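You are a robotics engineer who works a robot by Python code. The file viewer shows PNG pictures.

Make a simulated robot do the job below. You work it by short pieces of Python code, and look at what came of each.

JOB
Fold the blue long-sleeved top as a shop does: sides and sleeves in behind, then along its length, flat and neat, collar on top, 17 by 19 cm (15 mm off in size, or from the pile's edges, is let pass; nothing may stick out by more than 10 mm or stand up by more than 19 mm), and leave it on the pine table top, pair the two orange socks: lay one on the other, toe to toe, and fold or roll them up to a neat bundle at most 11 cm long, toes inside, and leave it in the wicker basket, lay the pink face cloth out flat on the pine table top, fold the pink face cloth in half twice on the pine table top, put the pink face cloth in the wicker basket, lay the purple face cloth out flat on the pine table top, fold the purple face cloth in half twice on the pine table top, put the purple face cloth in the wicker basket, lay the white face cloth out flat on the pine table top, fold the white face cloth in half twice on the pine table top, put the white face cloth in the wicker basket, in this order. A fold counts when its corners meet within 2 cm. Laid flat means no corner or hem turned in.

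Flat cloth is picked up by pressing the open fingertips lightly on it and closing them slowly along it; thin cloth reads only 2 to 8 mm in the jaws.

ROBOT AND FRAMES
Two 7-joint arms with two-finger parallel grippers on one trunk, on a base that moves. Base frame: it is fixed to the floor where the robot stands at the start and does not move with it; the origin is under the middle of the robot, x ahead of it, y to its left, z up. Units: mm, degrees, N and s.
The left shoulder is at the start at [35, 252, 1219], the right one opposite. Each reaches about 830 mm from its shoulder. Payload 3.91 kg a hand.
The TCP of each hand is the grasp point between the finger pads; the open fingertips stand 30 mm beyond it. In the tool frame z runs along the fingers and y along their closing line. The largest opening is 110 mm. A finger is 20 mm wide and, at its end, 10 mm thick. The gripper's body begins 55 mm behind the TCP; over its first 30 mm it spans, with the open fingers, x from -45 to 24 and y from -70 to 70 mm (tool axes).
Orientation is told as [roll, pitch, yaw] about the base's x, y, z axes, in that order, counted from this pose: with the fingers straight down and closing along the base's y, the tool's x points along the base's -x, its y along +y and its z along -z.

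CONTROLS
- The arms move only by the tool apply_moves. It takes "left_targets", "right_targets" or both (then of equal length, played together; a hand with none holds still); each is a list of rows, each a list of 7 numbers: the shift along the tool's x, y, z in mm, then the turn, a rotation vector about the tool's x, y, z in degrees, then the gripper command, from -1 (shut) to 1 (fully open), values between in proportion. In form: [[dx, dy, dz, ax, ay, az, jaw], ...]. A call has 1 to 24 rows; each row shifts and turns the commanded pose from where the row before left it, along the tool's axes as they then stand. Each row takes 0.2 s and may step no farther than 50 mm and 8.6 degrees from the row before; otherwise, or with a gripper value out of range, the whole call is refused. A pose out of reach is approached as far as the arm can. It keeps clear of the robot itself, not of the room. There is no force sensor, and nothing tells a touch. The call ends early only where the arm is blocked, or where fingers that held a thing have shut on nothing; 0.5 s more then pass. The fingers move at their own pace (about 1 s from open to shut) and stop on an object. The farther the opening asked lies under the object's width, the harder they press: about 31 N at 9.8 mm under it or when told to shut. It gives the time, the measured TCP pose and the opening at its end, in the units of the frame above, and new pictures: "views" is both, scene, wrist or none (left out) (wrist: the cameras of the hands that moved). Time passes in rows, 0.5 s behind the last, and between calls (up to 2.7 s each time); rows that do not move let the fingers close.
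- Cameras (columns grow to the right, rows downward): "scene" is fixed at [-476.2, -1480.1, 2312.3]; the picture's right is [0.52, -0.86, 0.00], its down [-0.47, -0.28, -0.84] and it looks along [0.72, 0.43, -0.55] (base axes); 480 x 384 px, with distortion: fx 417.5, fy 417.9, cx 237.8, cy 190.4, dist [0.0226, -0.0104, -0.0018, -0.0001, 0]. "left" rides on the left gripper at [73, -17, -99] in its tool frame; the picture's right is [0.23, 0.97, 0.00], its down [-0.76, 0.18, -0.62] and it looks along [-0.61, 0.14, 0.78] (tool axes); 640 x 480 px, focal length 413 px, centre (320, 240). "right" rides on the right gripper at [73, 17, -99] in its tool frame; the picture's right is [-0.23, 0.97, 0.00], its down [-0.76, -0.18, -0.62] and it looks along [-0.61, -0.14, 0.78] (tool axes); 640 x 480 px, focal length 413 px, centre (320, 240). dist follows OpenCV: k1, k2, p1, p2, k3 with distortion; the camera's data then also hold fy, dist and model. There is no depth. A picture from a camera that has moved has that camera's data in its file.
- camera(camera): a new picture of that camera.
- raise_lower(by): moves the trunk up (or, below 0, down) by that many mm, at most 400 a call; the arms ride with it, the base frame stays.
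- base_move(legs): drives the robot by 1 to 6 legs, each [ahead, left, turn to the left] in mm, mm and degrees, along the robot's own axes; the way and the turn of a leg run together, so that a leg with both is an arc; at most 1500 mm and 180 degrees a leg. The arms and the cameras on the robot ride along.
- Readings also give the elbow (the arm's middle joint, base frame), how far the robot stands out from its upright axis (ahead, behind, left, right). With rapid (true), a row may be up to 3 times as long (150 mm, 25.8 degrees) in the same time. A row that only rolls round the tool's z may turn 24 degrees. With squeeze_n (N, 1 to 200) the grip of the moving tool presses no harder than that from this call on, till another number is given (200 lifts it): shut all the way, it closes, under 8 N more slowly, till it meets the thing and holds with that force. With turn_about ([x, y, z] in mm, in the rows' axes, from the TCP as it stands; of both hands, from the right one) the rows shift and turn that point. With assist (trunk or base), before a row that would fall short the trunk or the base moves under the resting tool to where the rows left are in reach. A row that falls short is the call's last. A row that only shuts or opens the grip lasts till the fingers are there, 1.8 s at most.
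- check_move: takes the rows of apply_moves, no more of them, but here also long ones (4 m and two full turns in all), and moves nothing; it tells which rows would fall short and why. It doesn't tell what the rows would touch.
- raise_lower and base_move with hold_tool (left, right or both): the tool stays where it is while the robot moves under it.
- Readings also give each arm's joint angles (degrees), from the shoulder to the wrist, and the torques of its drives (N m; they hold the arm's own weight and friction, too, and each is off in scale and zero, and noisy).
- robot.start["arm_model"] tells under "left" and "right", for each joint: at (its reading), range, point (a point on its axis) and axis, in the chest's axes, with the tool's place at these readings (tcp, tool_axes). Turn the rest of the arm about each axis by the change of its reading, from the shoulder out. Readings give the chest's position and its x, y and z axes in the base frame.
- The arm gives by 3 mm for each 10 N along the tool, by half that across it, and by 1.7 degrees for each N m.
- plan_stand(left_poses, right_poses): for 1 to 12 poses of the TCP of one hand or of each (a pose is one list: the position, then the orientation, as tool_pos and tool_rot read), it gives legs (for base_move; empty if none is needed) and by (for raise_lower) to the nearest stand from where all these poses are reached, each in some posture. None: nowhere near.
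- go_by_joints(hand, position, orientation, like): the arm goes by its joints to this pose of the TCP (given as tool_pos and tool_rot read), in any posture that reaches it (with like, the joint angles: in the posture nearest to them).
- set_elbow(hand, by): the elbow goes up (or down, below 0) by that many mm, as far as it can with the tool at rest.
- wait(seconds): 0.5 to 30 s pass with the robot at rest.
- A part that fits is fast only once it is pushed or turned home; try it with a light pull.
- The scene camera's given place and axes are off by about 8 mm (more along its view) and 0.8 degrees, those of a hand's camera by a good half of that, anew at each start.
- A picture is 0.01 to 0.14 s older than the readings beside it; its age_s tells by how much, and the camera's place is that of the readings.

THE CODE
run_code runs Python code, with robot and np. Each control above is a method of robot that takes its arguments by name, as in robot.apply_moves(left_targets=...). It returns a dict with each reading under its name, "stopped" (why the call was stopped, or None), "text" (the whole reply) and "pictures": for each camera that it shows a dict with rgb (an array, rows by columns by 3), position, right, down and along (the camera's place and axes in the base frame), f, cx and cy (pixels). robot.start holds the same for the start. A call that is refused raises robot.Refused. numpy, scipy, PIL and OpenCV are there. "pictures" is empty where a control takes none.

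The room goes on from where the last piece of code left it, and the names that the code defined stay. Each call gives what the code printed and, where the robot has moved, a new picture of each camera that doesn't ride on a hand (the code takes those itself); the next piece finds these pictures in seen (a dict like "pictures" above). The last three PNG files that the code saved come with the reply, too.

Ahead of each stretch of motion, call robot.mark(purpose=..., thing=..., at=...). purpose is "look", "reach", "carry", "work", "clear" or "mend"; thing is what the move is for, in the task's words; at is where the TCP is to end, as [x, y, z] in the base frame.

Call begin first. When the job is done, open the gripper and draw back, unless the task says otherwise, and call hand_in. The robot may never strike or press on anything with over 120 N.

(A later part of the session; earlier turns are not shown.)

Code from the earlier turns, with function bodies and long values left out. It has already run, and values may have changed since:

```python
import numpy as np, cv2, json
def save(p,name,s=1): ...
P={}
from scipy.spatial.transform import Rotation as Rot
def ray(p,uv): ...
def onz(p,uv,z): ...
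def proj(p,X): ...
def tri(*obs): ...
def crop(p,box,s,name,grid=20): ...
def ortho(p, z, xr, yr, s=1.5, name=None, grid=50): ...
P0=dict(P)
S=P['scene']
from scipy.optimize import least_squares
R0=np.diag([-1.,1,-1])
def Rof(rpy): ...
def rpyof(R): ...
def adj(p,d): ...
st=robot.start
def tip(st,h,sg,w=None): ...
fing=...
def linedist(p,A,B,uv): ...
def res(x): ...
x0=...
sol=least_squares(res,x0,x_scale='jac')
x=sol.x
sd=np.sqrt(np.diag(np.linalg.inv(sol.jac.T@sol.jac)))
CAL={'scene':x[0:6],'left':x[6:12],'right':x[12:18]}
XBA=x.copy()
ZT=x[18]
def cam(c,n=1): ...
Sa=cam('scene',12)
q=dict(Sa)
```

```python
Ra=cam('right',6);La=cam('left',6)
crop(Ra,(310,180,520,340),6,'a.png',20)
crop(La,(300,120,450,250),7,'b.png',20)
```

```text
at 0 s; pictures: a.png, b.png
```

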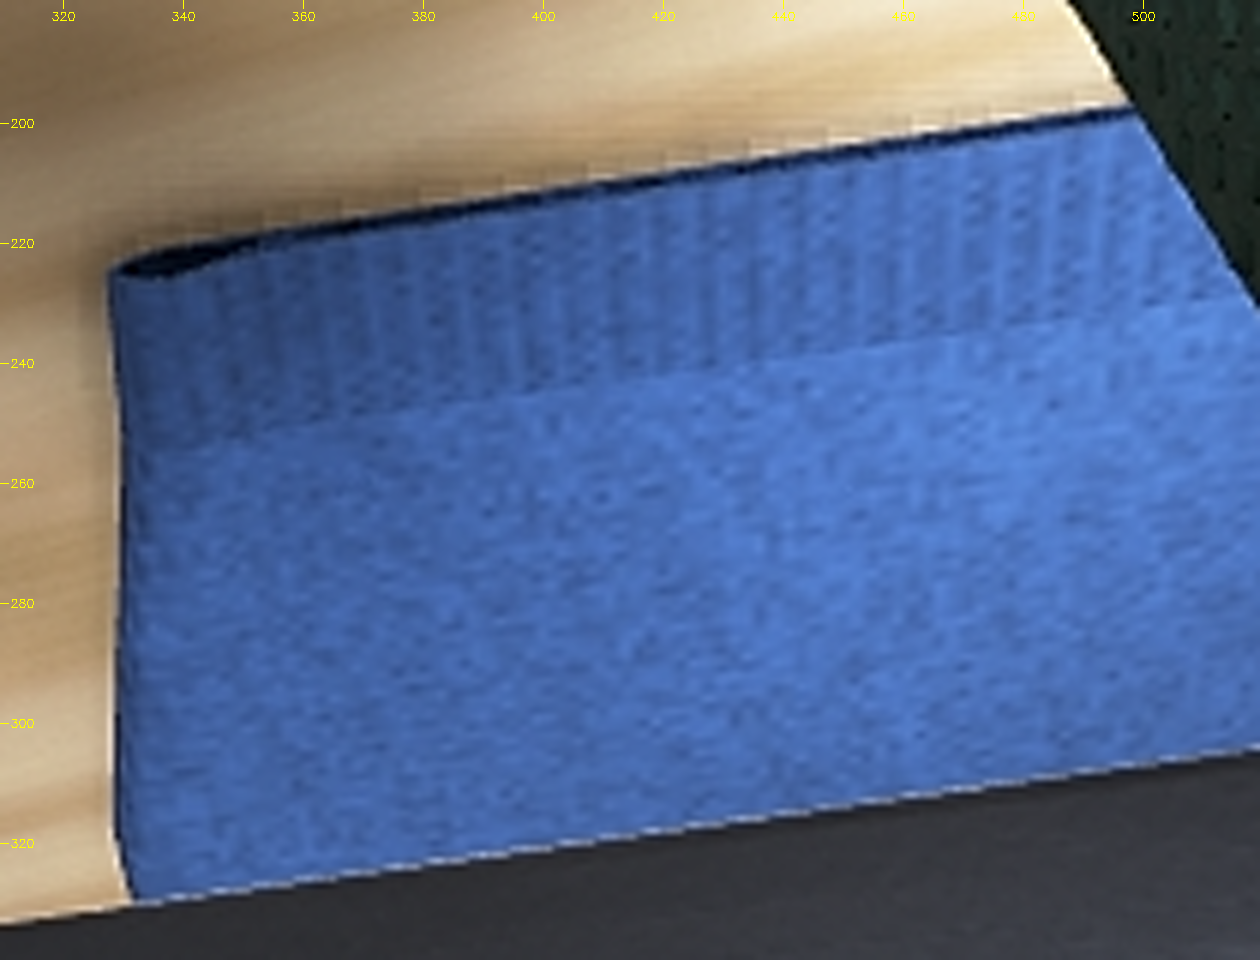

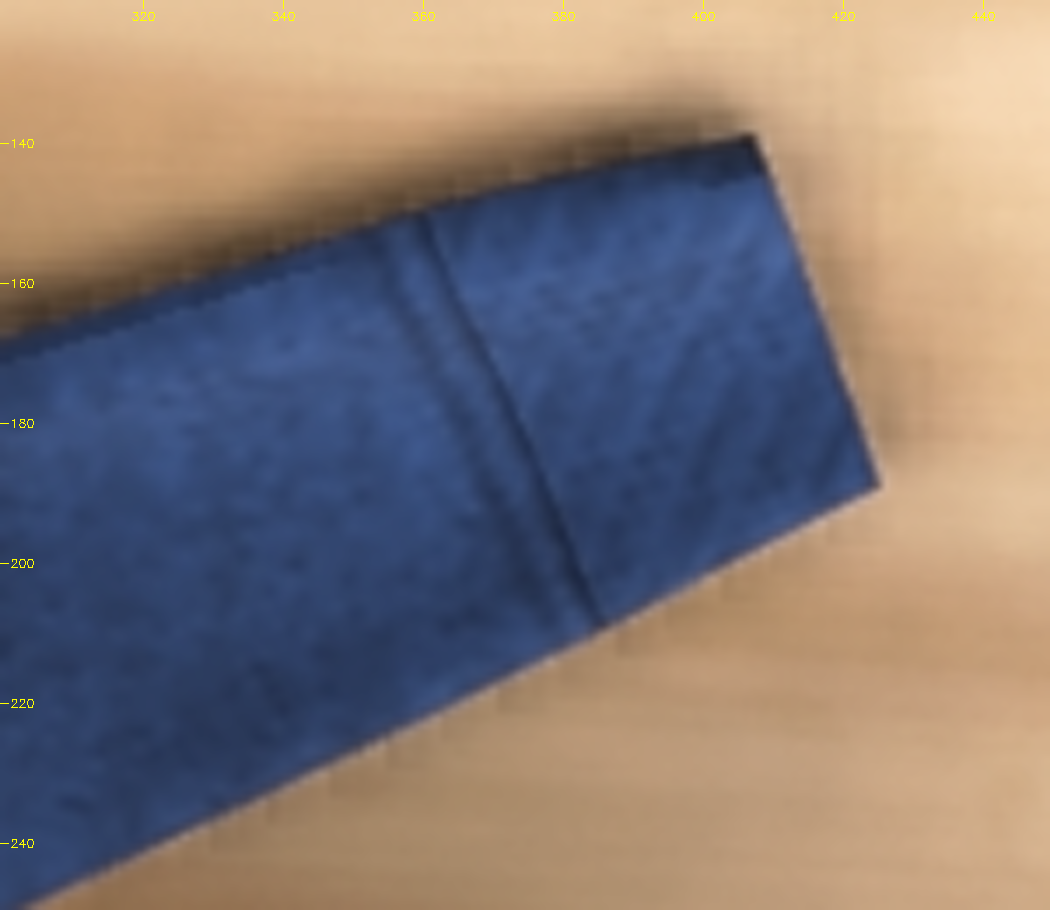

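```python
AM=st['arm_model']
def chest(s):
    return np.array(s['chest position']),np.array(s['chest axes']).T
def fk(h,q,s=None,ch=None):
    m=AM[h];pts=np.array(m['point'],float);ax=np.array(m['axis'],float);ax/=np.linalg.norm(ax,axis=1,keepdims=True)
    R=np.eye(3);t=np.zeros(3);out=[]
    for i in range(7):
        out.append(R@pts[i]+t)
        Ri=Rot.from_rotvec(ax[i]*np.radians(q[i]-m['at'][i])).as_matrix()
        t=R@(pts[i]-Ri@pts[i])+t;R=R@Ri
    out.append(R@np.array(m['tcp'])+t);T=R@np.array(m['tool_axes']).T
    c,C=ch if ch is not None else chest(s)
    return np.array(out)@C.T+c,C@T
print(fk('left',st['left_joint angles'],st))
Sc=adj(Sa,CAL['scene'])
for z in(100,200,300):print(z,onz(Sc,[(55,383),(30,365),(0,350)],z).round())
print(onz(Sc,[(81,381),(245,359)],0))
r=robot.plan_stand(left_poses=[[780,-200,840,0,-30,0],[450,-200,840,0,0,0]],right_poses=[[780,-390,840,0,-30,0],[450,-390,840,0,0,0]]);print(r['text'])
print(Rof([0,-30,0]))
r=robot.check_move(left_targets=[[-100,0,100,0,0,0,1]]);print(r)
```

```text
(array([[  34.78,  182.  , 1219.12],
       [  34.78,  252.  , 1219.12],
       [ 133.18,  264.73, 1230.31],
       [ 367.29,  265.42, 1249.8 ],
       [ 428.1 ,  183.91, 1234.71],
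       [ 497.41,   -8.7 , 1193.08],
       [ 497.23,   -8.86, 1138.07],
       [ 496.78,   -9.18, 1003.07]]), array([[-1.,  0., -0.],
       [ 0.,  1., -0.],
       [ 0., -0., -1.]]))
100 [[213. 133. 100.]
 [215. 355. 100.]
 [188. 602. 100.]]
200 [[182.  60. 200.]
 [184. 272. 200.]
 [158. 507. 200.]]
300 [[151. -13. 300.]
 [153. 189. 300.]
 [128. 413. 300.]]
[[ 330.95   83.28    0.  ]
 [ 960.01 -685.11    0.  ]]
legs: [[150.0, -300.0, 0.0]]
by: -100.0
[[-0.87  0.    0.5 ]
 [ 0.    1.    0.  ]
 [-0.5   0.   -0.87]]
{'stopped': None, 'text': 'every row is in reach', 'every row is in reach': '', 'pictures': {}}
at 0 s; pictures: scene
```

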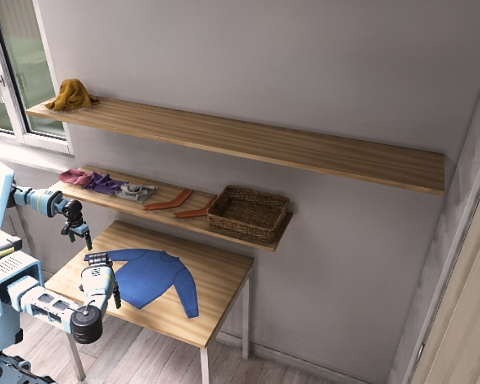

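```python
LOG=[]
def show(r):
    global cur
    cur=r
    print('t',r['t'],'stopped',r['stopped'])
    for h in('left','right'):
        print(h,r[h+'_tool_pos'],r[h+'_tool_rot'],'w',r[h+'_gripper_width'],'elb',r[h+'_elbow'],'q',np.round(r[h+'_joint angles']).astype(int).tolist())
    print('base',r['robot x, y, heading'],'chest',r['chest position'],'trunk',r['trunk travel left (down, up)'],'out',r['stands out'])
robot.mark(purpose='reach',thing='blue long-sleeved top',at=[557,-304,1003])
r=robot.base_move(legs=[[60,-295,0]]);show(r)
L1=cam('left',4);R1=cam('right',4);S1=cam('scene',4);st1=r
save(L1,'l.png',1.5);save(R1,'r.png',1.5)
```

```text
t 3.2 stopped None
left [556.9, -299.3, 1003.1] [-0.2, 0.2, -0.1] w 110.1 elb [426.9, -25.1, 1250.3] q [113, 7, -104, 79, -81, 78, -110]
right [361.9, -680.5, 1001.3] [-0.5, -0.1, -0.4] w 110.1 elb [122.0, -875.1, 1196.0] q [10, 86, 2, 135, 84, -90, 45]
base [57.5, -289.7, 0.1] chest [75.7, -289.9, 1225.0] trunk [-474.0, 41.0] out [550.0, 280.0, 340.0, 650.0]
at 3 s; pictures: scene, l.png, r.png
```

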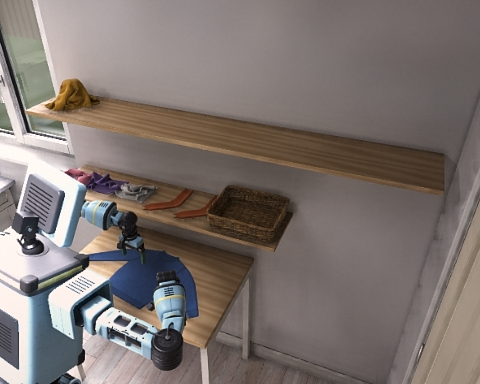

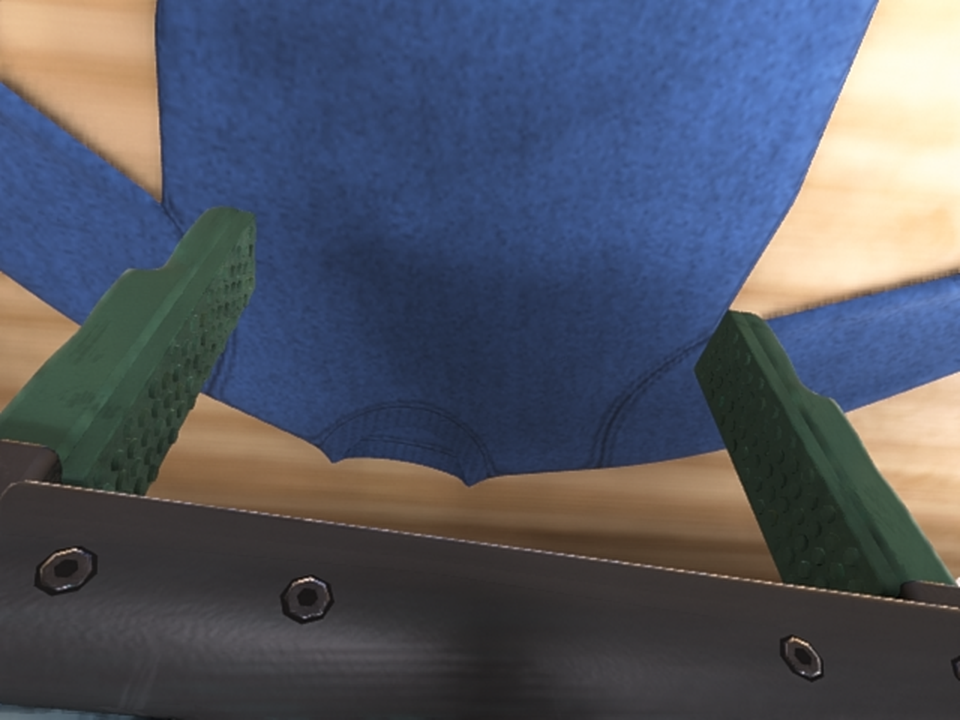

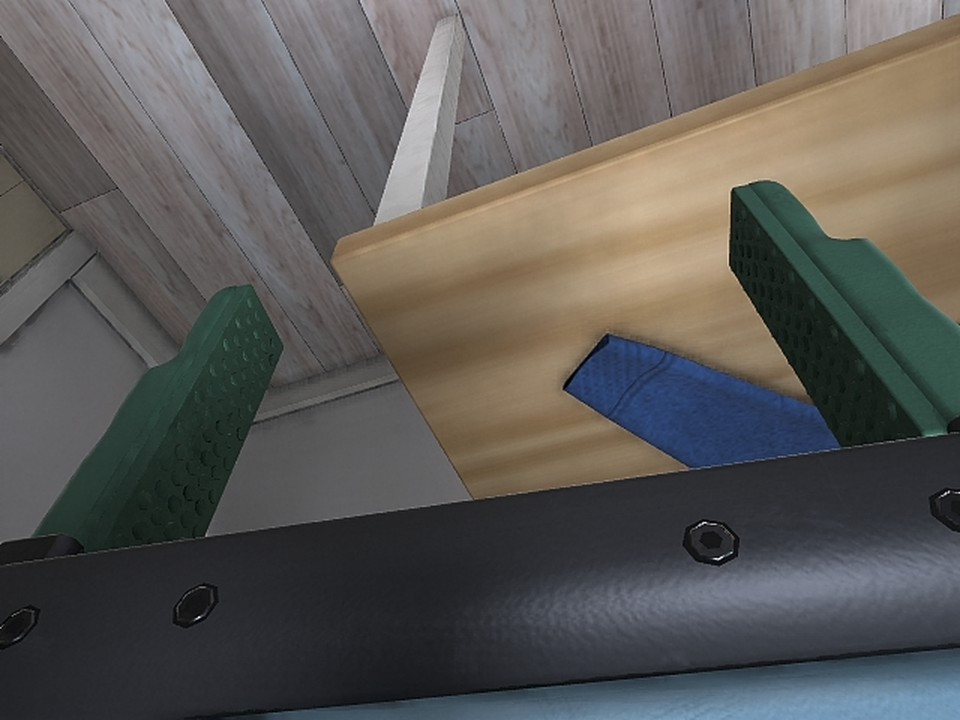

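```python
L1=cam('left',12)
q=dict(L1);q['rgb']=np.clip((L1['rgb']-10.)*2.0,0,255).astype(np.uint8)
crop(q,(190,240,360,340),8,'a.png',20)
ortho(adj(q,CAL['left']),ZT+3,(690,830),(-400,-200),5,'b.png',0)
ortho(adj(L1,CAL['left']),ZT+3,(480,860),(-560,-20),2.4,'c.png',50)
```

```text
at 3 s; pictures: a.png, b.png, c.png
```

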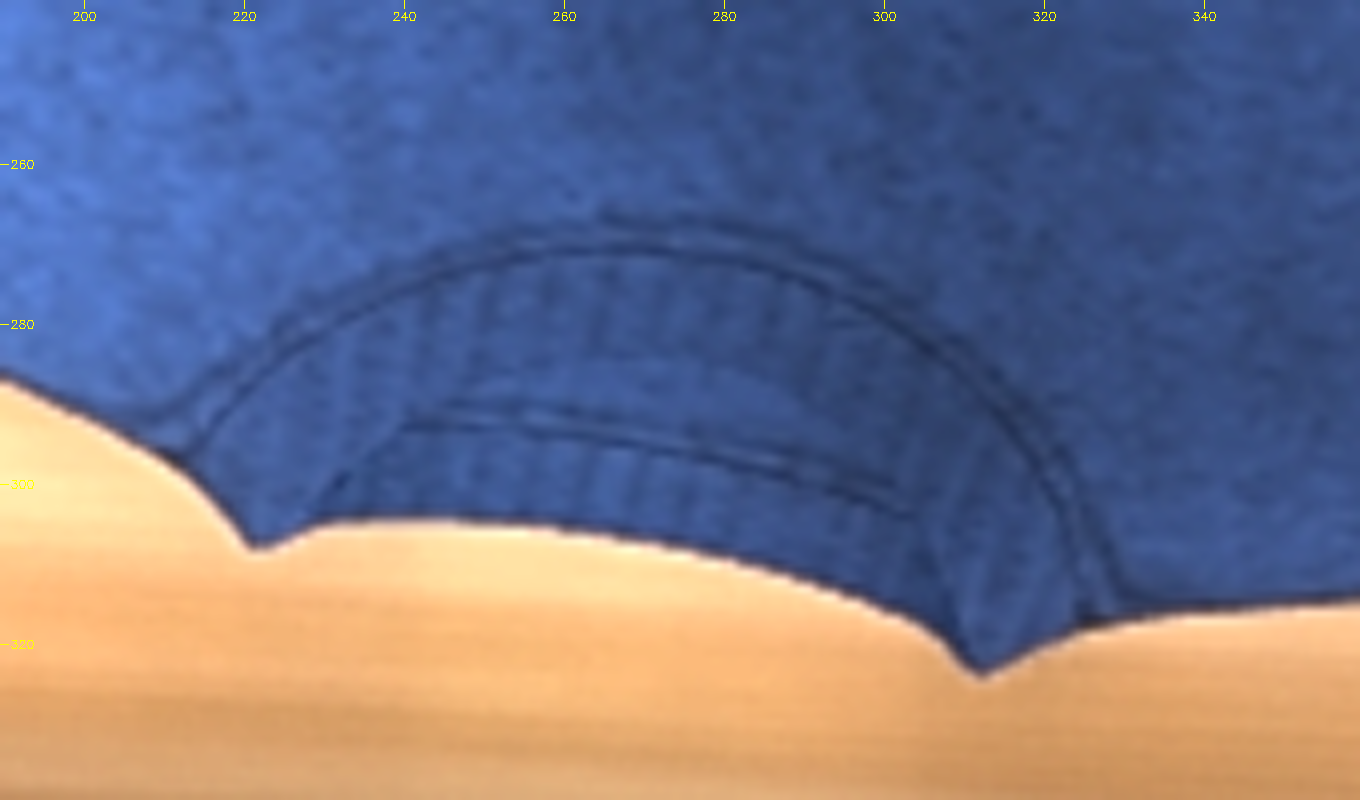

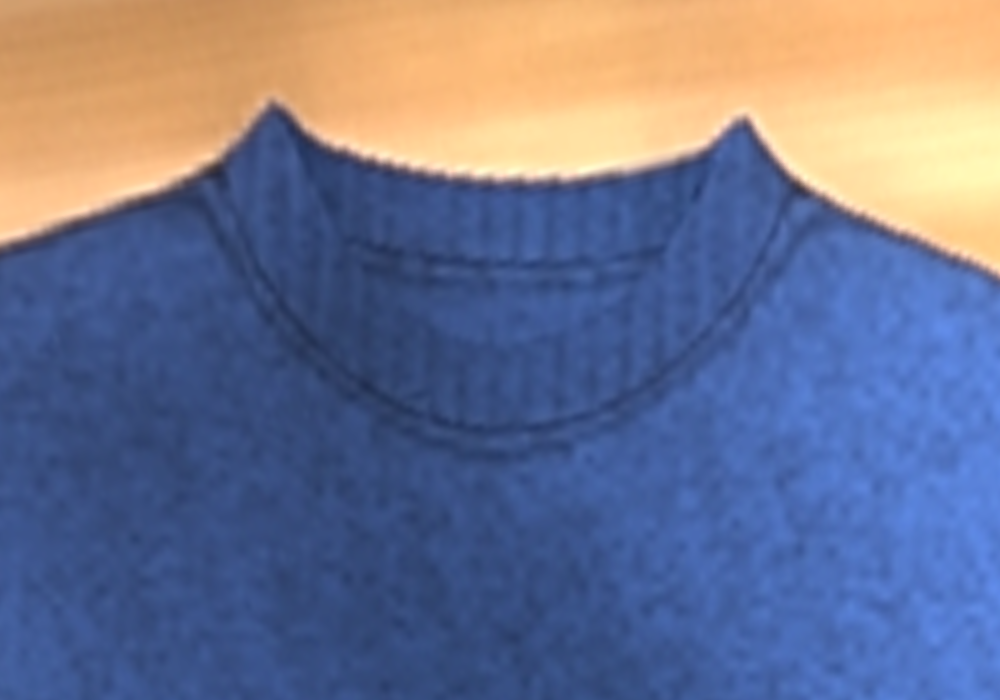

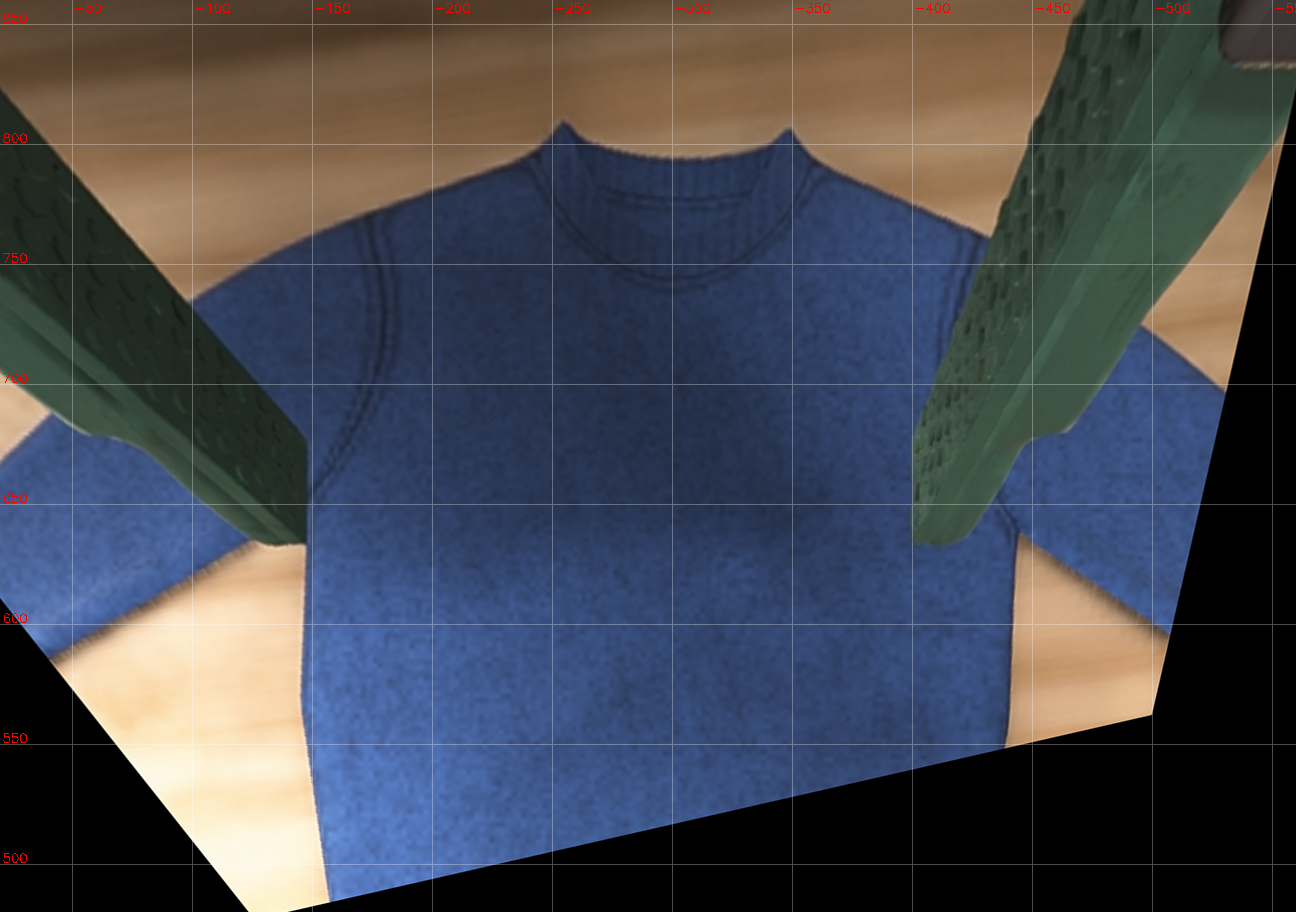

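```python
from scipy.spatial.transform import Slerp, RotationSpline
from scipy.interpolate import PchipInterpolator
TY=XBA[21];NR=np.array([XBA[19],XBA[20],0.]);RT=Rot.from_euler('z',TY).as_matrix()
def W(a,b,z): return NR+RT@np.array([a,b,z],float)      # table frame -> base
def Tb(p): return (np.array(p,float)-NR)@RT               # base -> table frame
SH=dict(a=318,z0=1128,z1=1153,b0=-190,b1=1050,ua=298,uz0=1550,wall=597)
def ori(yaw=0,tilt=0,az=0,base=False):
    # yaw: closing line (0: along b); tilt: fingers lean toward azimuth az (0: +a). table frame unless base
    k=np.array([np.sin(np.radians(az)),-np.cos(np.radians(az)),0])
    R=Rot.from_rotvec(k*np.radians(tilt)).as_matrix()@Rot.from_euler('z',yaw,degrees=True).as_matrix()@R0
    return R if base else RT@R
CMD={};JAW={'left':1.,'right':1.}
def sync(hs=('left','right')):
    for h in hs: CMD[h]=(np.array(cur[h+'_tool_pos'],float),Rof(cur[h+'_tool_rot']))
sync()
def jw(mm): return float(np.clip(mm/55-1,-1,1))
def tipat(p,R): return np.array(p,float)-30*R[:,2]
def plan(wps,v=42,w=7.5,ns=None,lin=False):
    # wps: {hand:[(tcp,R,jaw)...]} same count per hand -> per-row poses
    hs=list(wps);K=len(wps[hs[0]])
    Q={h:[(CMD[h][0],CMD[h][1],JAW[h])]+[(np.array(p,float),R,j) for p,R,j in wps[h]] for h in hs}
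    vs=np.broadcast_to(v,K)
    dur=np.array([max(max(np.linalg.norm(Q[h][k+1][0]-Q[h][k][0])/vs[k],np.degrees(Rot.from_matrix(Q[h][k][1].T@Q[h][k+1][1]).magnitude())/w,.5) for h in hs) for k in range(K)])
    if ns is not None: dur=np.array(ns,float)
    for it in range(60):
        T=np.r_[0,np.cumsum(dur)];n=int(np.ceil(T[-1]-1e-6));ts=np.linspace(0,T[-1],n+1);out={};ok=True
        for h in hs:
            Pp=np.array([q[0] for q in Q[h]])
            if lin or K==1: pos=np.stack([np.interp(ts,T,Pp[:,i]) for i in range(3)],1)
            else: pos=PchipInterpolator(T,(Pp-NR)@RT)(ts)@RT.T+NR
            Rs=Slerp(T,Rot.from_matrix([q[1] for q in Q[h]]))(np.clip(ts,0,T[-1])).as_matrix()
            js=np.interp(ts,T,[q[2] for q in Q[h]])
            out[h]=list(zip(pos,Rs,js))
            if ns is None and (np.linalg.norm(np.diff(pos,axis=0),axis=1).max()>49.5): ok=False
        if ok: return out
        dur=dur*1.04
def torows(seq):
    rows=[]
    for (p0,Ra,_),(p1,Rb,j) in zip(seq[:-1],seq[1:]):
        rows.append([float(x) for x in np.r_[Ra.T@(p1-p0),np.degrees(Rot.from_matrix(Ra.T@Rb).as_rotvec()),j]])
    return rows
def ik(h,q,p,R,ch):
    q=np.array(q,float);rg=np.array(AM[h]['range'])
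    for it in range(40):
        pts,Rq=fk(h,q,ch=ch);e=np.r_[p-pts[-1],Rot.from_matrix(R@Rq.T).as_rotvec()*300]
        if np.linalg.norm(e)<.3:break
        J=np.zeros((6,7))
        for i in range(7):
            d=q.copy();d[i]+=.1;p2,R2=fk(h,d,ch=ch);J[:,i]=np.r_[p2[-1]-pts[-1],Rot.from_matrix(R2@Rq.T).as_rotvec()*300]/.1
        m=np.minimum(q-rg[:,0],rg[:,1]-q);wt=np.clip(m/25,.03,1)
        dq=wt*(J.T@np.linalg.solve((J*wt)@J.T+.02*np.eye(6),e));dq*=min(1,8/np.abs(dq).max())
        q=np.clip(q+dq,rg[:,0],rg[:,1])
    return q,np.linalg.norm(e),pts
def handpts(p,R,wd=110):
    L=[(x,s*(wd/2+d),z,0) for x in(-10,10) for s in(-1,1) for d,z in((0,30),(10,30),(16,-20))]
    L+=[(x,y,z,0) for x in(-45,24) for y in(-70,0,70) for z in(-55,-90,-120)]
    L+=[(73,y,-105,28) for y in(-17,17)]+[(0,0,-140,42),(0,0,-190,52)]
    L=np.array(L,float);return L[:,:3]@R.T+p,L[:,3]
def boxd(X,lo,hi): return np.linalg.norm(np.maximum(np.maximum(np.array(lo)-X,X-np.array(hi)),0),axis=1)
def clear(h,seq,verbose=False,s=None,q=None):
    s=s or cur;ch=chest(s);q=s[h+'_joint angles'] if q is None else q
    e0=np.array(s[h+'_tool_pos'])-fk(h,s[h+'_joint angles'],ch=ch)[0][-1];o=[];arms=[]
    for p,R,j in seq:
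        q,err,pts=ik(h,q,p-e0,R,ch);X,rad=handpts(p,R,(j+1)*55)
        A=np.r_[np.linspace(pts[5],pts[3],7),np.linspace(pts[3],pts[1],5)];ra=np.r_[45,48,58,58,55,55,62,62,55,55,55,60]
        X=np.r_[X,A];rad=np.r_[rad,ra];Xt=Tb(X);arms.append((X,rad))
        d1=(boxd(Xt,(SH['a'],SH['b0'],SH['z0']),(600,SH['b1'],SH['z1']))-rad)
        d2=(boxd(Xt,(SH['ua'],-800,SH['uz0']),(600,1100,1580))-rad).min()
        d3=(boxd(Xt,(0,0,0),(589,889,ZT))-rad)[12:].min()
        d4=(SH['wall']-Xt[:,0]-rad).min()
        o.append((d1.min(),d2,d3,d4,err))
        if verbose:print(Tb(p).round(),np.round(o[-1]),q.round(),Tb(pts[3]).round())
    o=np.array(o);print(h,'min clear shelf/upper/table/wall',o[:,:4].min(0).round(),'ikerr',o[:,4].max().round(1),'q_end',q.round(),'elb',pts[3].round())
    return arms,q
def dry(pl,verbose=False):
    A={h:clear(h,pl[h],verbose)[0] for h in pl};n=len(next(iter(pl.values())))
    for h in('left','right'):
        if h not in A: A[h]=clear(h,[(CMD[h][0],CMD[h][1],JAW[h])])[0]*n
    d=[(np.linalg.norm(a[0][:,None]-b[0][None],axis=2)-a[1][:,None]-b[1][None]).min() for a,b in zip(A['left'],A['right'])]
    print('rows',n-1,'arm-arm',np.round(min(d)),'at row',int(np.argmin(d)))
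    kw={}
    for h in pl:
        s=pl[h];idx=np.unique(np.linspace(0,len(s)-1,min(len(s),25)).round().astype(int));kw[h+'_targets']=torows([s[i] for i in idx])
    try: print('check:',robot.check_move(**kw)['text'])
    except robot.Refused as e: print('check refused',e)
def brief(r):
    print('t',r['t'],'stopped',r['stopped'])
    for h in('left','right'):
        p=np.array(r[h+'_tool_pos']);R=Rof(r[h+'_tool_rot'])
        print(' ',h,'tip(T)',Tb(p+30*R[:,2]).round(1),'dev',((p-CMD[h][0])@RT).round(1),round(np.degrees(Rot.from_matrix(R.T@CMD[h][1]).magnitude()),1),'w',r[h+'_gripper_width'],'elb(T)',Tb(r[h+'_elbow']).round(),'q',np.round(r[h+'_joint angles']).astype(int).tolist(),'tq',np.round(r[h+'_joint torques'],1).tolist())
def run(pl,quiet=False,**kw):
    global cur
    n=len(next(iter(pl.values())))-1;k=int(np.ceil(n/24));cuts=np.linspace(0,n,k+1).round().astype(int)
    for i0,i1 in zip(cuts[:-1],cuts[1:]):
        r=robot.apply_moves(**{h+'_targets':torows(pl[h][i0:i1+1]) for h in pl},**kw);cur=r
        for h in pl: CMD[h]=(pl[h][i1][0],pl[h][i1][1]);JAW[h]=float(pl[h][i1][2])
        if r['stopped']:
            print(r['text']);break
    if not quiet or r['stopped']: brief(r)
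    return r
# shoulders
RL=ori(-2,28,-2,True);RR=ori(-2,28,-2,True)
gL=np.array([758,-181,ZT]);gR=np.array([750,-419,ZT])
up=np.array([0,0,1.])
pl=plan({'left':[(tipat([600,-230,925],ori(-2,15,-2,True)),ori(-2,15,-2,True),jw(80)),(tipat(gL+[-25,0,55],RL),RL,jw(44))],
         'right':[(tipat([560,-520,925],ori(-2,15,-2,True)),ori(-2,15,-2,True),jw(80)),(tipat(gR+[-25,0,55],RR),RR,jw(44))]})
dry(pl,True)
import shutil;print(shutil.which('gcc'),shutil.which('cc'))
```

```text
[ 197.  460. 1003.] [ 66. 293. 246. 344.   0.] [ 113.    7. -104.   79.  -81.   78. -110.] [ 109.  751. 1250.]
[199. 472. 997.] [ 69. 291. 240. 345.   0.] [ 113.   10. -105.   83.  -84.   76. -108.] [ 110.  765. 1251.]
[203. 484. 990.] [ 71. 290. 232. 343.   0.] [ 114.   12. -106.   86.  -86.   74. -107.] [ 111.  777. 1251.]
[210. 495. 983.] [ 70. 291. 223. 338.   0.] [ 113.   14. -108.   88.  -90.   72. -106.] [ 111.  788. 1250.]
[219. 505. 974.] [ 69. 293. 213. 332.   0.] [ 113.   15. -109.   90.  -93.   70. -106.] [ 111.  797. 1248.]
[229. 514. 965.] [ 68. 296. 203. 324.   0.] [ 113.   16. -110.   90.  -96.   68. -106.] [ 111.  805. 1245.]
[240. 523. 956.] [ 69. 299. 192. 315.   0.] [ 112.   17. -111.   90.  -99.   66. -105.] [ 111.  811. 1241.]
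[255. 530. 945.] [ 66. 304. 180. 303.   0.] [ 111.   18. -113.   90. -103.   63. -105.] [ 111.  815. 1235.]
[278. 537. 934.] [ 53. 311. 166. 283.   0.] [ 110.   18. -114.   86. -106.   60. -106.] [ 111.  817. 1227.]
[306. 543. 921.] [ 37. 321. 151. 258.   0.] [ 108.   18. -114.   81. -108.   57. -109.] [ 112.  814. 1216.]
[339. 549. 907.] [ 24. 333. 132. 228.   0.] [ 106.   16. -115.   74. -109.   53. -113.] [ 112.  806. 1202.]
[375. 554. 893.] [ 22. 349. 112. 194.   0.] [ 103.   14. -114.   64. -109.   49. -118.] [ 111.  791. 1184.]
left min clear shelf/upper/table/wall [ 22. 290. 112. 194.] ikerr 0.3 q_end [ 103.   14. -114.   64. -109.   49. -118.] elb [ 423.   16. 1184.]
[ -51.  112. 1001.] [314. 449. 244. 593.   0.] [ 10.  86.   2. 135.  84. -90.  45.] [-316.  -45. 1197.]
[-18. 135. 996.] [285. 435. 240. 562.   0.] [  35.   70.  -17.  133.   76. -103.   48.] [-275.  -29. 1115.]
[ 16. 158. 989.] [257. 424. 230. 530.   0.] [  44.   62.  -25.  130.   70. -107.   50.] [-236.  -11. 1083.]
[ 50. 180. 982.] [228. 415. 222. 498.   0.] [  50.   55.  -31.  127.   64. -108.   51.] [-202.    8. 1062.]
[ 85. 201. 974.] [199. 407. 212. 466.   0.] [  53.   48.  -35.  122.   58. -108.   51.] [-172.   29. 1047.]
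[119. 221. 965.] [172. 403. 202. 433.   0.] [  56.   42.  -38.  117.   52. -107.   50.] [-146.   52. 1036.]
[154. 240. 956.] [145. 401. 186. 401.   0.] [  58.   37.  -40.  111.   46. -105.   48.] [-123.   76. 1027.]
[189. 257. 946.] [122. 402. 172. 369.   0.] [  60.   32.  -42.  105.   41. -102.   46.] [-103.  100. 1021.]
[225. 274. 934.] [103. 406. 162. 336.   0.] [ 62.  27. -44.  97.  36. -98.  45.] [ -84.  124. 1019.]
[260. 291. 921.] [ 81. 414. 151. 304.   0.] [ 64.  22. -46.  89.  32. -92.  43.] [ -67.  148. 1019.]
[296. 306. 907.] [ 61. 426. 132. 271.   0.] [ 66.  17. -48.  79.  28. -86.  42.] [ -50.  174. 1024.]
[332. 320. 893.] [ 48. 440. 112. 236.   0.] [ 69.  12. -49.  68.  26. -78.  41.] [ -32.  202. 1032.]
right min clear shelf/upper/table/wall [ 48. 401. 112. 236.] ikerr 0.3 q_end [ 69.  12. -49.  68.  26. -78.  41.] elb [ 368. -588. 1032.]
rows 11 arm-arm 98.0 at row 11
check: right hand would fall short: row 9, 10, 11 (row 9: joint 1, 2 at its end (1 is at the shoulder); short by 36.0 mm and 2.0 degrees; another posture of the arm reaches the last pose; with assist the robot looks for a place from which the rows are in reach)
None None
at 3 s; pictures: scene
```

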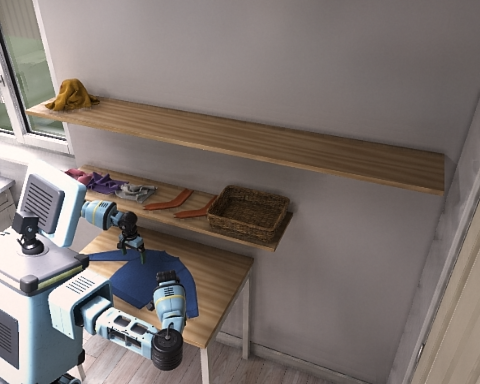

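```python
def jpath(h,q1,s=None):
    s=s or cur;ch=chest(s);q0=np.array(s[h+'_joint angles']);P_=[]
    for t in np.linspace(0,1,11):
        q=q0+(np.array(q1)-q0)*t;pts,R=fk(h,q,ch=ch);X,rad=handpts(pts[-1],R);
        A=np.r_[np.linspace(pts[5],pts[3],7),np.linspace(pts[3],pts[1],5)];X=np.r_[X,A];rad=np.r_[rad,np.full(12,58)];Xt=Tb(X)
        P_.append(np.r_[pts[-1],(boxd(Xt,(SH['a'],SH['b0'],SH['z0']),(600,SH['b1'],SH['z1']))-rad).min(),(boxd(Xt,(0,0,0),(589,889,ZT))-rad).min()])
    P_=np.array(P_);d=P_[-1,:3]-P_[0,:3];d/=np.linalg.norm(d);e=P_[:,:3]-P_[0,:3];off=np.linalg.norm(e-np.outer(e@d,d),axis=1)
    print(np.c_[P_,off].round())
ch=chest(cur)
R15=ori(-2,15,-2,True)
for tp in([560,-170,930],[520,-130,940]):
    q,e,pts=ik('left',[70,25,-60,100,45,-90,50],tipat(tp,R15),R15,ch);print(q.round(),e,pts[3]);jpath('left',q)
q,e,pts=ik('right',[70,25,-60,100,45,-90,50],tipat([600,-450,920],R15),R15,ch);print(q.round(),e,pts[3]);jpath('right',q)
```

```text
[  71.   27.  -59.  106.   48. -102.   60.] 0.001202212581203621 [ 356.31   88.62 1053.89]
[[ 557. -299. 1003.   65.  162.    0.]
 [ 522. -376. 1015.   72.  152.   41.]
 [ 508. -434. 1061.   75.  200.   56.]
 [ 524. -461. 1118.   80.  276.   70.]
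 [ 565. -455. 1163.   64.  280.  101.]
 [ 616. -422. 1179.   30.  273.  136.]
 [ 659. -372. 1158.    9.  253.  156.]
 [ 678. -317. 1110.    0.  234.  152.]
 [ 664. -264. 1049.    0.  188.  120.]
 [ 619. -215.  994.   44.  147.   67.]
 [ 552. -170.  959.   91.  116.    0.]]
[  69.   35.  -57.  117.   52. -104.   62.] 0.17723669187306054 [ 330.72  133.42 1055.78]
[[ 557. -299. 1003.   65.  162.    0.]
 [ 517. -373. 1015.   73.  151.   58.]
 [ 500. -427. 1062.   80.  203.   96.]
 [ 514. -449. 1121.   86.  280.  121.]
 [ 553. -438. 1166.   74.  279.  140.]
 [ 601. -400. 1180.   37.  268.  153.]
 [ 640. -347. 1159.   22.  248.  155.]
 [ 653. -289. 1110.    0.  230.  139.]
 [ 633. -233. 1051.   20.  193.  106.]
 [ 582. -181. 1000.   66.  154.   57.]
 [ 512. -130.  969.  119.  126.    0.]]
[ 72.  29. -57.  98.  48. -98.  55.] 0.09583661603240384 [ 353.56 -680.58 1059.73]
[[ 362. -680. 1001.  314.  163.    0.]
 [ 381. -683.  986.  296.  147.   21.]
 [ 401. -680.  969.  278.  125.   39.]
 [ 423. -669.  953.  257.  105.   53.]
 [ 447. -651.  939.  235.   88.   63.]
 [ 472. -627.  928.  213.   76.   68.]
 [ 498. -597.  921.  189.   69.   66.]
 [ 523. -563.  920.  164.   69.   59.]
 [ 548. -526.  924.  138.   75.   45.]
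 [ 571. -488.  934.  116.   87.   25.]
 [ 592. -450.  949.   98.  106.    0.]]
at 3 s; pictures: none, as the robot has not moved
```

```python
R20=ori(-2,20,-2,True)
p=tipat([615,-500,915],R20)
q,e,pts=ik('right',[70,25,-60,100,45,-90,50],p,R20,ch);print(q.round(),pts[3])
robot.mark(purpose='reach',thing='blue long-sleeved top',at=[735,-419,836])
cur=robot.go_by_joints(hand='right',position=p.tolist(),orientation=rpyof(R20).tolist(),like=q.tolist());CMD['right']=(p,R20);brief(cur)
R2=cam('right',4);st2=cur;save(R2,'r.png',1.5)
RL=RR=ori(-2,33,-2,True)
pl=plan({'left':[(tipat([605,-230,925],R20),R20,jw(80)),(tipat(gL+[-35,0,50],RL),RL,jw(44))],
         'right':[(tipat([660,-460,893],ori(-2,26,-2,True)),ori(-2,26,-2,True),jw(80)),(tipat(gR+[-35,0,50],RR),RR,jw(44))]})
dry(pl)
```

```text
[ 69.  36. -56. 100.  46. -92.  51.] [ 331.62 -717.18 1061.7 ]
t 6.1 stopped None
  left tip(T) [196.8 459.  973.1] dev [-0.4 -1.2  0. ] 0.1 w 110.1 elb(T) [ 110.  749. 1250.] q [113, 7, -104, 79, -81, 78, -110] tq [21.7, 0.4, 7.7, -0.2, -0.0, -0.0, 0.1]
  right tip(T) [225.7 253.3 915. ] dev [0.3 0.  0. ] 0.2 w 110.1 elb(T) [ -87.   83. 1056.] q [68, 35, -54, 100, 45, -93, 50] tq [18.0, 3.7, 7.8, 3.9, -0.2, 0.3, -0.1]
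left min clear shelf/upper/table/wall [ 48. 290.  95. 204.] ikerr 0.1 q_end [ 103.   16. -118.   72. -120.   47. -105.] elb [ 421.   28. 1187.]
right min clear shelf/upper/table/wall [ 77. 401.  95. 247.] ikerr 0.0 q_end [ 70.  18. -61.  75.  27. -73.  51.] elb [ 365. -621. 1039.]
rows 7 arm-arm 58.0 at row 0
check: every row is in reach
at 6 s; pictures: scene, r.png
```

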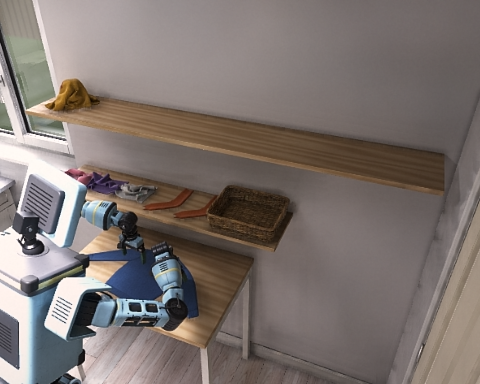

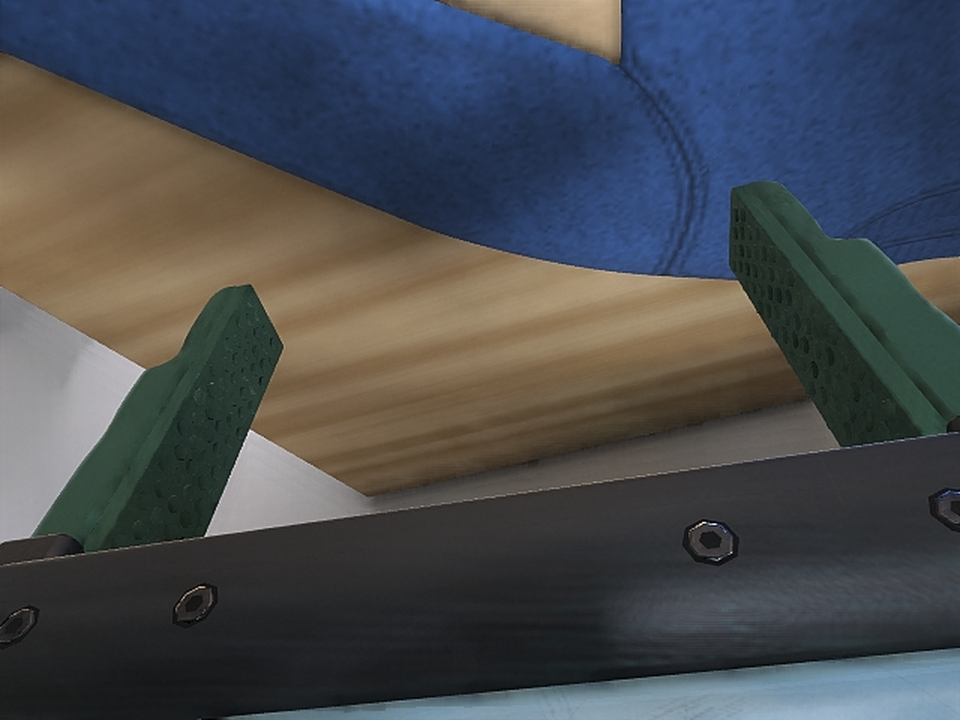

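```python
robot.mark(purpose='reach',thing='blue long-sleeved top',at=tipat(gL+[-35,0,50],RL).round().tolist())
run(pl)
L3=cam('left',4);R3=cam('right',4);S3=cam('scene',4);st3=cur
save(L3,'l.png',1.5);save(R3,'r.png',1.5);crop(S3,(60,180,240,340),6,'s.png')
```

```text
t 8.1 stopped None
  left tip(T) [378.8 552.4 860.9] dev [-0.1 -0.8 -0.3] 0.3 w 43.8 elb(T) [ 110.  804. 1183.] q [103, 16, -116, 71, -120, 48, -106] tq [23.0, -0.8, 6.6, -0.0, -0.5, -0.1, 0.1]
  right tip(T) [335.7 318.1 861.8] dev [-0.5 -0.6  0.6] 0.2 w 43.8 elb(T) [ -39.  172. 1037.] q [70, 18, -60, 75, 27, -73, 50] tq [20.7, 0.8, 6.3, 5.2, -0.4, 0.4, 0.0]
at 8 s; pictures: scene, l.png, r.png, s.png
```

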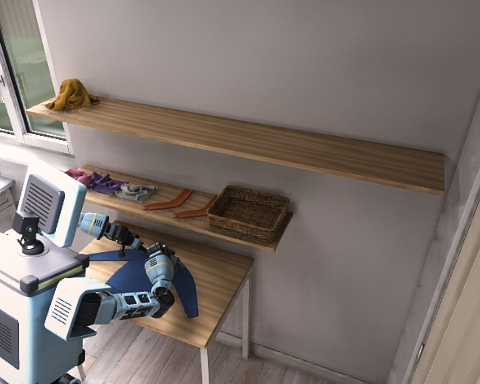

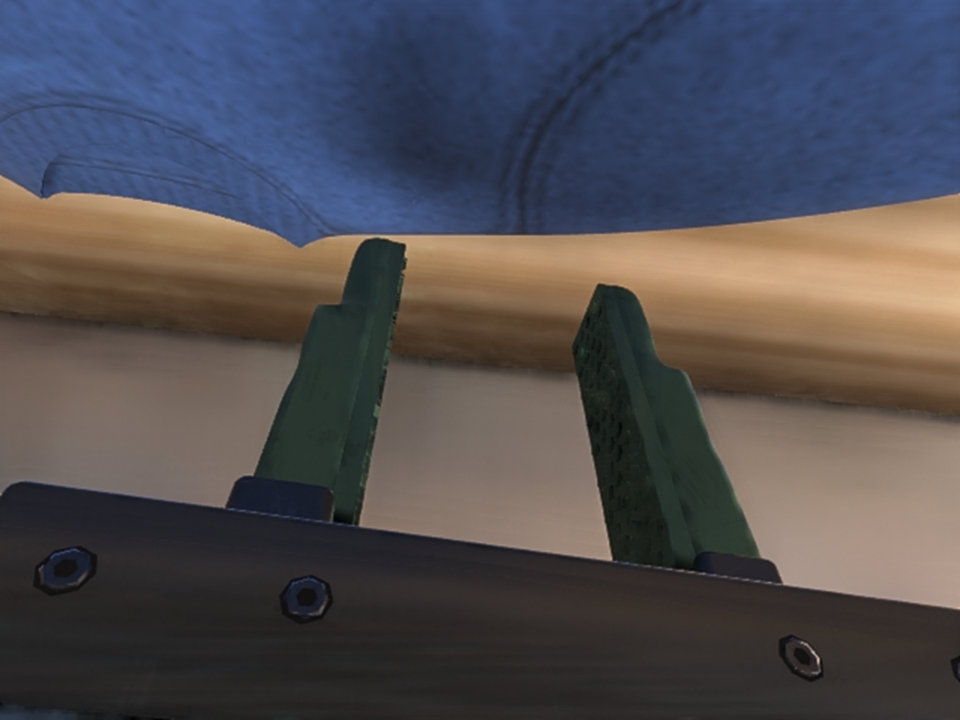

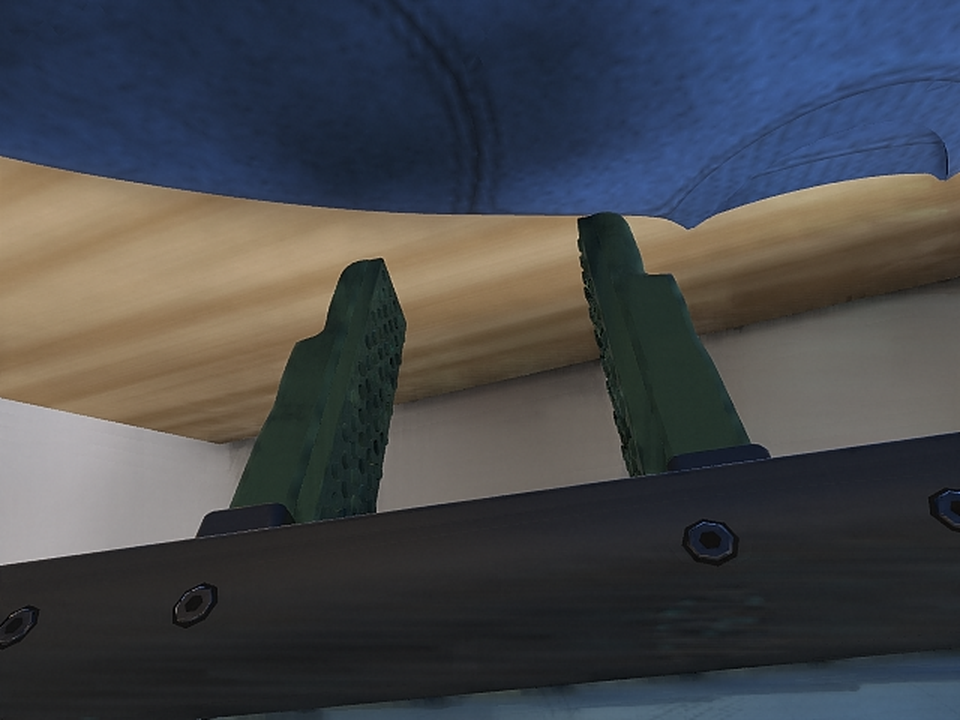

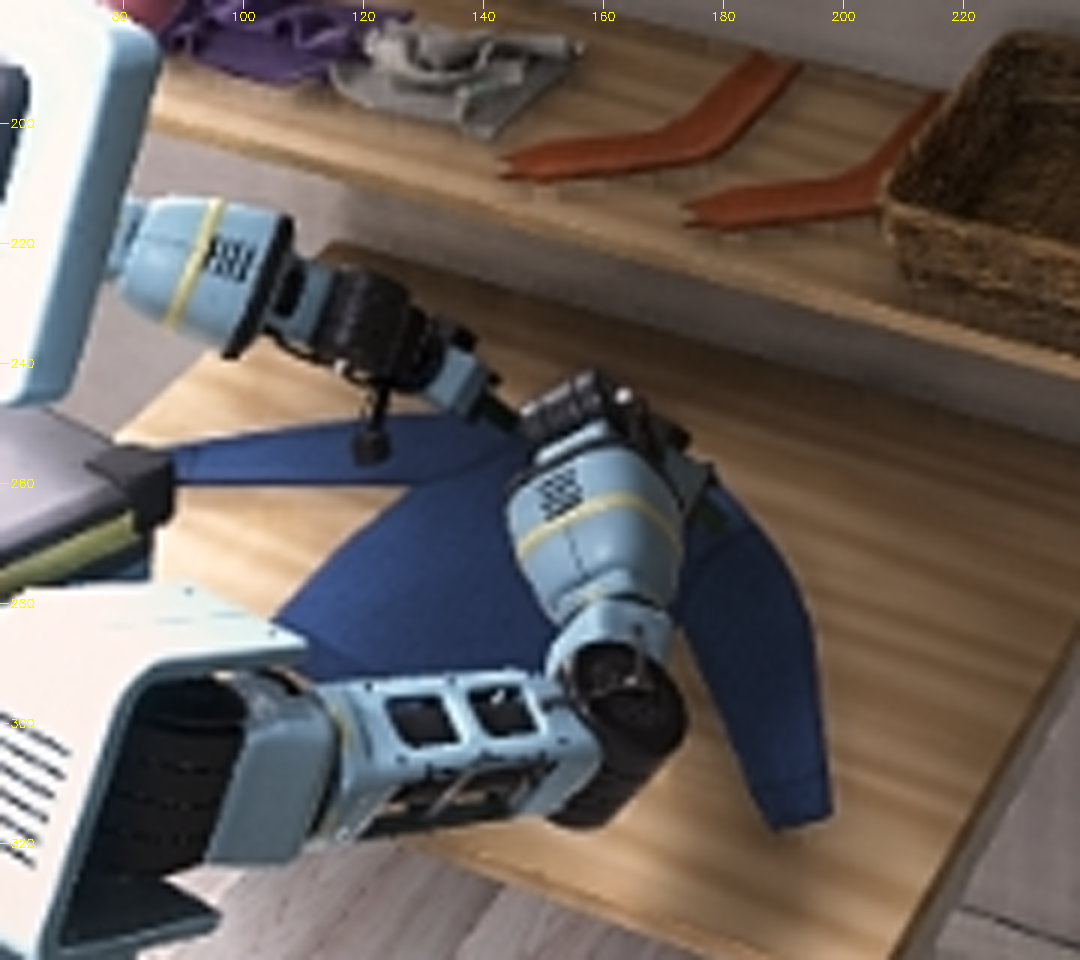

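```python
def u15(u,v): return ((u+.5)/1.5-.5,(v+.5)/1.5-.5)
for p_,n in((L1,'left'),(L3,'left'),(R1,'right'),(R2,'right'),(R3,'right')): p_['cam']=n
for k in P0:P0[k]['cam']=k
Sa['cam']='scene'
OBS={ # name:(height above table or None,[(pic,uv,sigma)])
 'ctR':(3,[(L1,(221.7,308),1),(L3,u15(45,197),1),(R3,u15(689,228),1),(Sa,(178,256.6),.6)]),
 'ctL':(3,[(L1,(312.3,324),1),(L3,u15(301,246),1),(R3,u15(945,180),1),(Sa,(164.1,249.9),.6)]),
 'seamR':(3,[(R2,u15(665,275),2),(R3,u15(470,213),2)]),
 'seamL':(3,[(L1,u15(596,466),2),(L3,u15(521,234),2)]),
 'pitR':(3,[(L1,u15(162,203),1),(R2,u15(621,64),1),(Sa,(173.1,283.2),.6)]),
 'cufR1':(3,[(R1,u15(609,334),1),(Sa,(188.8,317.8),.6)]),
 'cufR2':(3,[(R1,u15(563,389),1),(Sa,(198.3,315.2),.6)]),
 'neck':(4,[(L1,(268,270.5),3),(L3,u15(105,107),12)]),
}
FRobs=[(R2,u15(370,497)),(R3,u15(222,443))];NRobs=[(R1,u15(332,261))]
def res2(x):
    r=[res(x[:43])];C={'scene':x[0:6],'left':x[6:12],'right':x[12:18]};zt=x[18];i=43
    offs={}
    for p_ in(L1,L3,R1,R2,R3): offs[id(p_)]=x[i:i+3];r.append(x[i:i+3]/1.5);i+=3
    def A(p_):
        q=adj(p_,C[p_['cam']]);q['position']=q['position']+offs.get(id(p_),0);return q
    for k,(hh,ob) in OBS.items():
        X=np.r_[x[i:i+2],zt+hh+x[i+2]];r.append([x[i+2]/1.]);i+=3
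        for p_,uv,sg in ob:r.append((proj(A(p_),X)[0]-uv)/sg)
    yaw=x[21];ex=np.array([np.cos(yaw),np.sin(yaw),0]);N=np.array([x[19],x[20],zt])
    for p_,uv in FRobs:r.append((proj(A(p_),N+x[23]*ex)[0]-uv)/2)
    for p_,uv in NRobs:r.append((proj(A(p_),N)[0]-uv)/2)
    return np.concatenate([np.ravel(q) for q in r])
x0=np.r_[XBA,np.zeros(15),np.ravel([np.r_[onz(adj(o[0][0],CAL[o[0][0]['cam']]),o[0][1],ZT)[0][:2],0] for _,o in OBS.values()])]
sol=least_squares(res2,x0,x_scale='jac');x=sol.x;sd=np.sqrt(np.diag(np.linalg.inv(sol.jac.T@sol.jac)))
print(sol.cost);print(x[:18].reshape(3,6));print(x[18:27],sd[18:27],np.degrees(x[21]));print(x[33:43],sd[33:43]);print(x[43:58].reshape(5,3));print(dict(zip(OBS,x[58:].reshape(-1,3).round(1).tolist())));print(np.abs(sol.fun).max())
X2=x.copy()
```

```text
16.77329834532255
[[ 0.34  0.49  0.16  4.52 -2.52 -5.79]
 [-0.27 -0.27  0.08 -2.85 -7.   -0.43]
 [ 0.19  0.45 -0.55 -3.14 -1.32  1.15]]
[ 803.44  433.14 -783.03    0.15  893.4   594.53    9.64   29.44   55.9 ] [1.75 1.88 2.15 0.   2.99 3.14 0.16 0.67 0.51] 8.421000206654456
[ 1146.41   778.39  -923.36  1240.95   283.56  1574.6    868.09 -1476.82  1794.24   275.87] [11.82 13.22  6.6  13.88  6.41  9.01 16.37  4.44 22.16 10.01]
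[[ 1.3   0.69  0.75]
 [-0.68 -1.24 -0.42]
 [-0.07 -0.4   0.  ]
 [-0.54  0.27 -0.62]
 [-0.8   1.04  0.43]]
{'ctR': [820.0, -348.9, 0.1], 'ctL': [824.2, -251.6, -0.1], 'seamR': [774.3, -430.4, -0.1], 'seamL': [782.7, -168.2, -0.0], 'pitR': [645.6, -447.9, 0.1], 'cufR1': [513.0, -641.0, -0.1], 'cufR2': [549.0, -672.9, 0.1], 'neck': [757.1, -307.6, -0.2]}
1.9998715496378556
at 8 s; pictures: none, as the robot has not moved
```

```python
CAL={'scene':X2[0:6],'left':X2[6:12],'right':X2[12:18]};ZT=803.4
TY=X2[21];NR=np.array([X2[19],X2[20],0.]);RT=Rot.from_euler('z',TY).as_matrix()
print(Tb([X2[34],X2[35],X2[33]]),Tb([X2[39],X2[40],X2[38]]))
SH.update(a=318,z0=1122,z1=1148,wall=602)
def cont(p,R):
    # TCP for the lowest fingertip edge at p
    s=-np.sign(R[2,0]) if abs(R[2,0])>.02 else 0
    return np.array(p,float)-30*R[:,2]-9.6*s*R[:,0]
gL=np.array([762,-178,ZT+.5]);gR=np.array([754,-420,ZT+.5])
pl=plan({'left':[(cont(gL+[-2,0,14],RL),RL,jw(44)),(cont(gL,RL),RL,jw(44))],'right':[(cont(gR+[-2,0,14],RR),RR,jw(44)),(cont(gR,RR),RR,jw(44))]},v=[28,7])
dry(pl)
robot.mark(purpose='reach',thing='blue long-sleeved top',at=cont(gL,RL).round().tolist())
run(pl)
def both(name='w.png',n=1,s=1.):
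    global PL,PR
    PL=cam('left',n);PR=cam('right',n);PL['cam']='left';PR['cam']='right'
    im=np.hstack([PL['rgb'][::-1,::-1],PR['rgb'][::-1,::-1]]);save({'rgb':im},name,s)
both(s=1.2)
```

```text
[ 320.97 -189.38 1146.41] [ 328.66 -750.01 1574.6 ]
left min clear shelf/upper/table/wall [ 46. 352.  51. 166.] ikerr 0.2 q_end [  93.    7. -115.   45. -111.   39. -123.] elb [ 417.  -27. 1132.]
right min clear shelf/upper/table/wall [ 71. 459.  51. 209.] ikerr 0.2 q_end [ 72.   9. -60.  50.  28. -59.  44.] elb [ 378. -567. 1045.]
rows 5 arm-arm 98.0 at row 0
check: every row is in reach
t 9.6 stopped None
  left tip(T) [421.7 547.7 810.1] dev [-0.1 -1.3  1. ] 0.3 w 43.5 elb(T) [  95.  749. 1131.] q [93, 7, -114, 45, -111, 40, -123] tq [22.6, -1.5, 4.3, 0.2, -0.2, -0.1, 0.1]
  right tip(T) [377.6 310.6 810. ] dev [-0.7 -0.1  0.9] 0.2 w 43.5 elb(T) [ -23.  222. 1043.] q [72, 9, -60, 50, 27, -59, 43] tq [21.4, -0.1, 4.8, 5.0, -0.3, 0.3, 0.0]
at 10 s; pictures: scene, w.png
```

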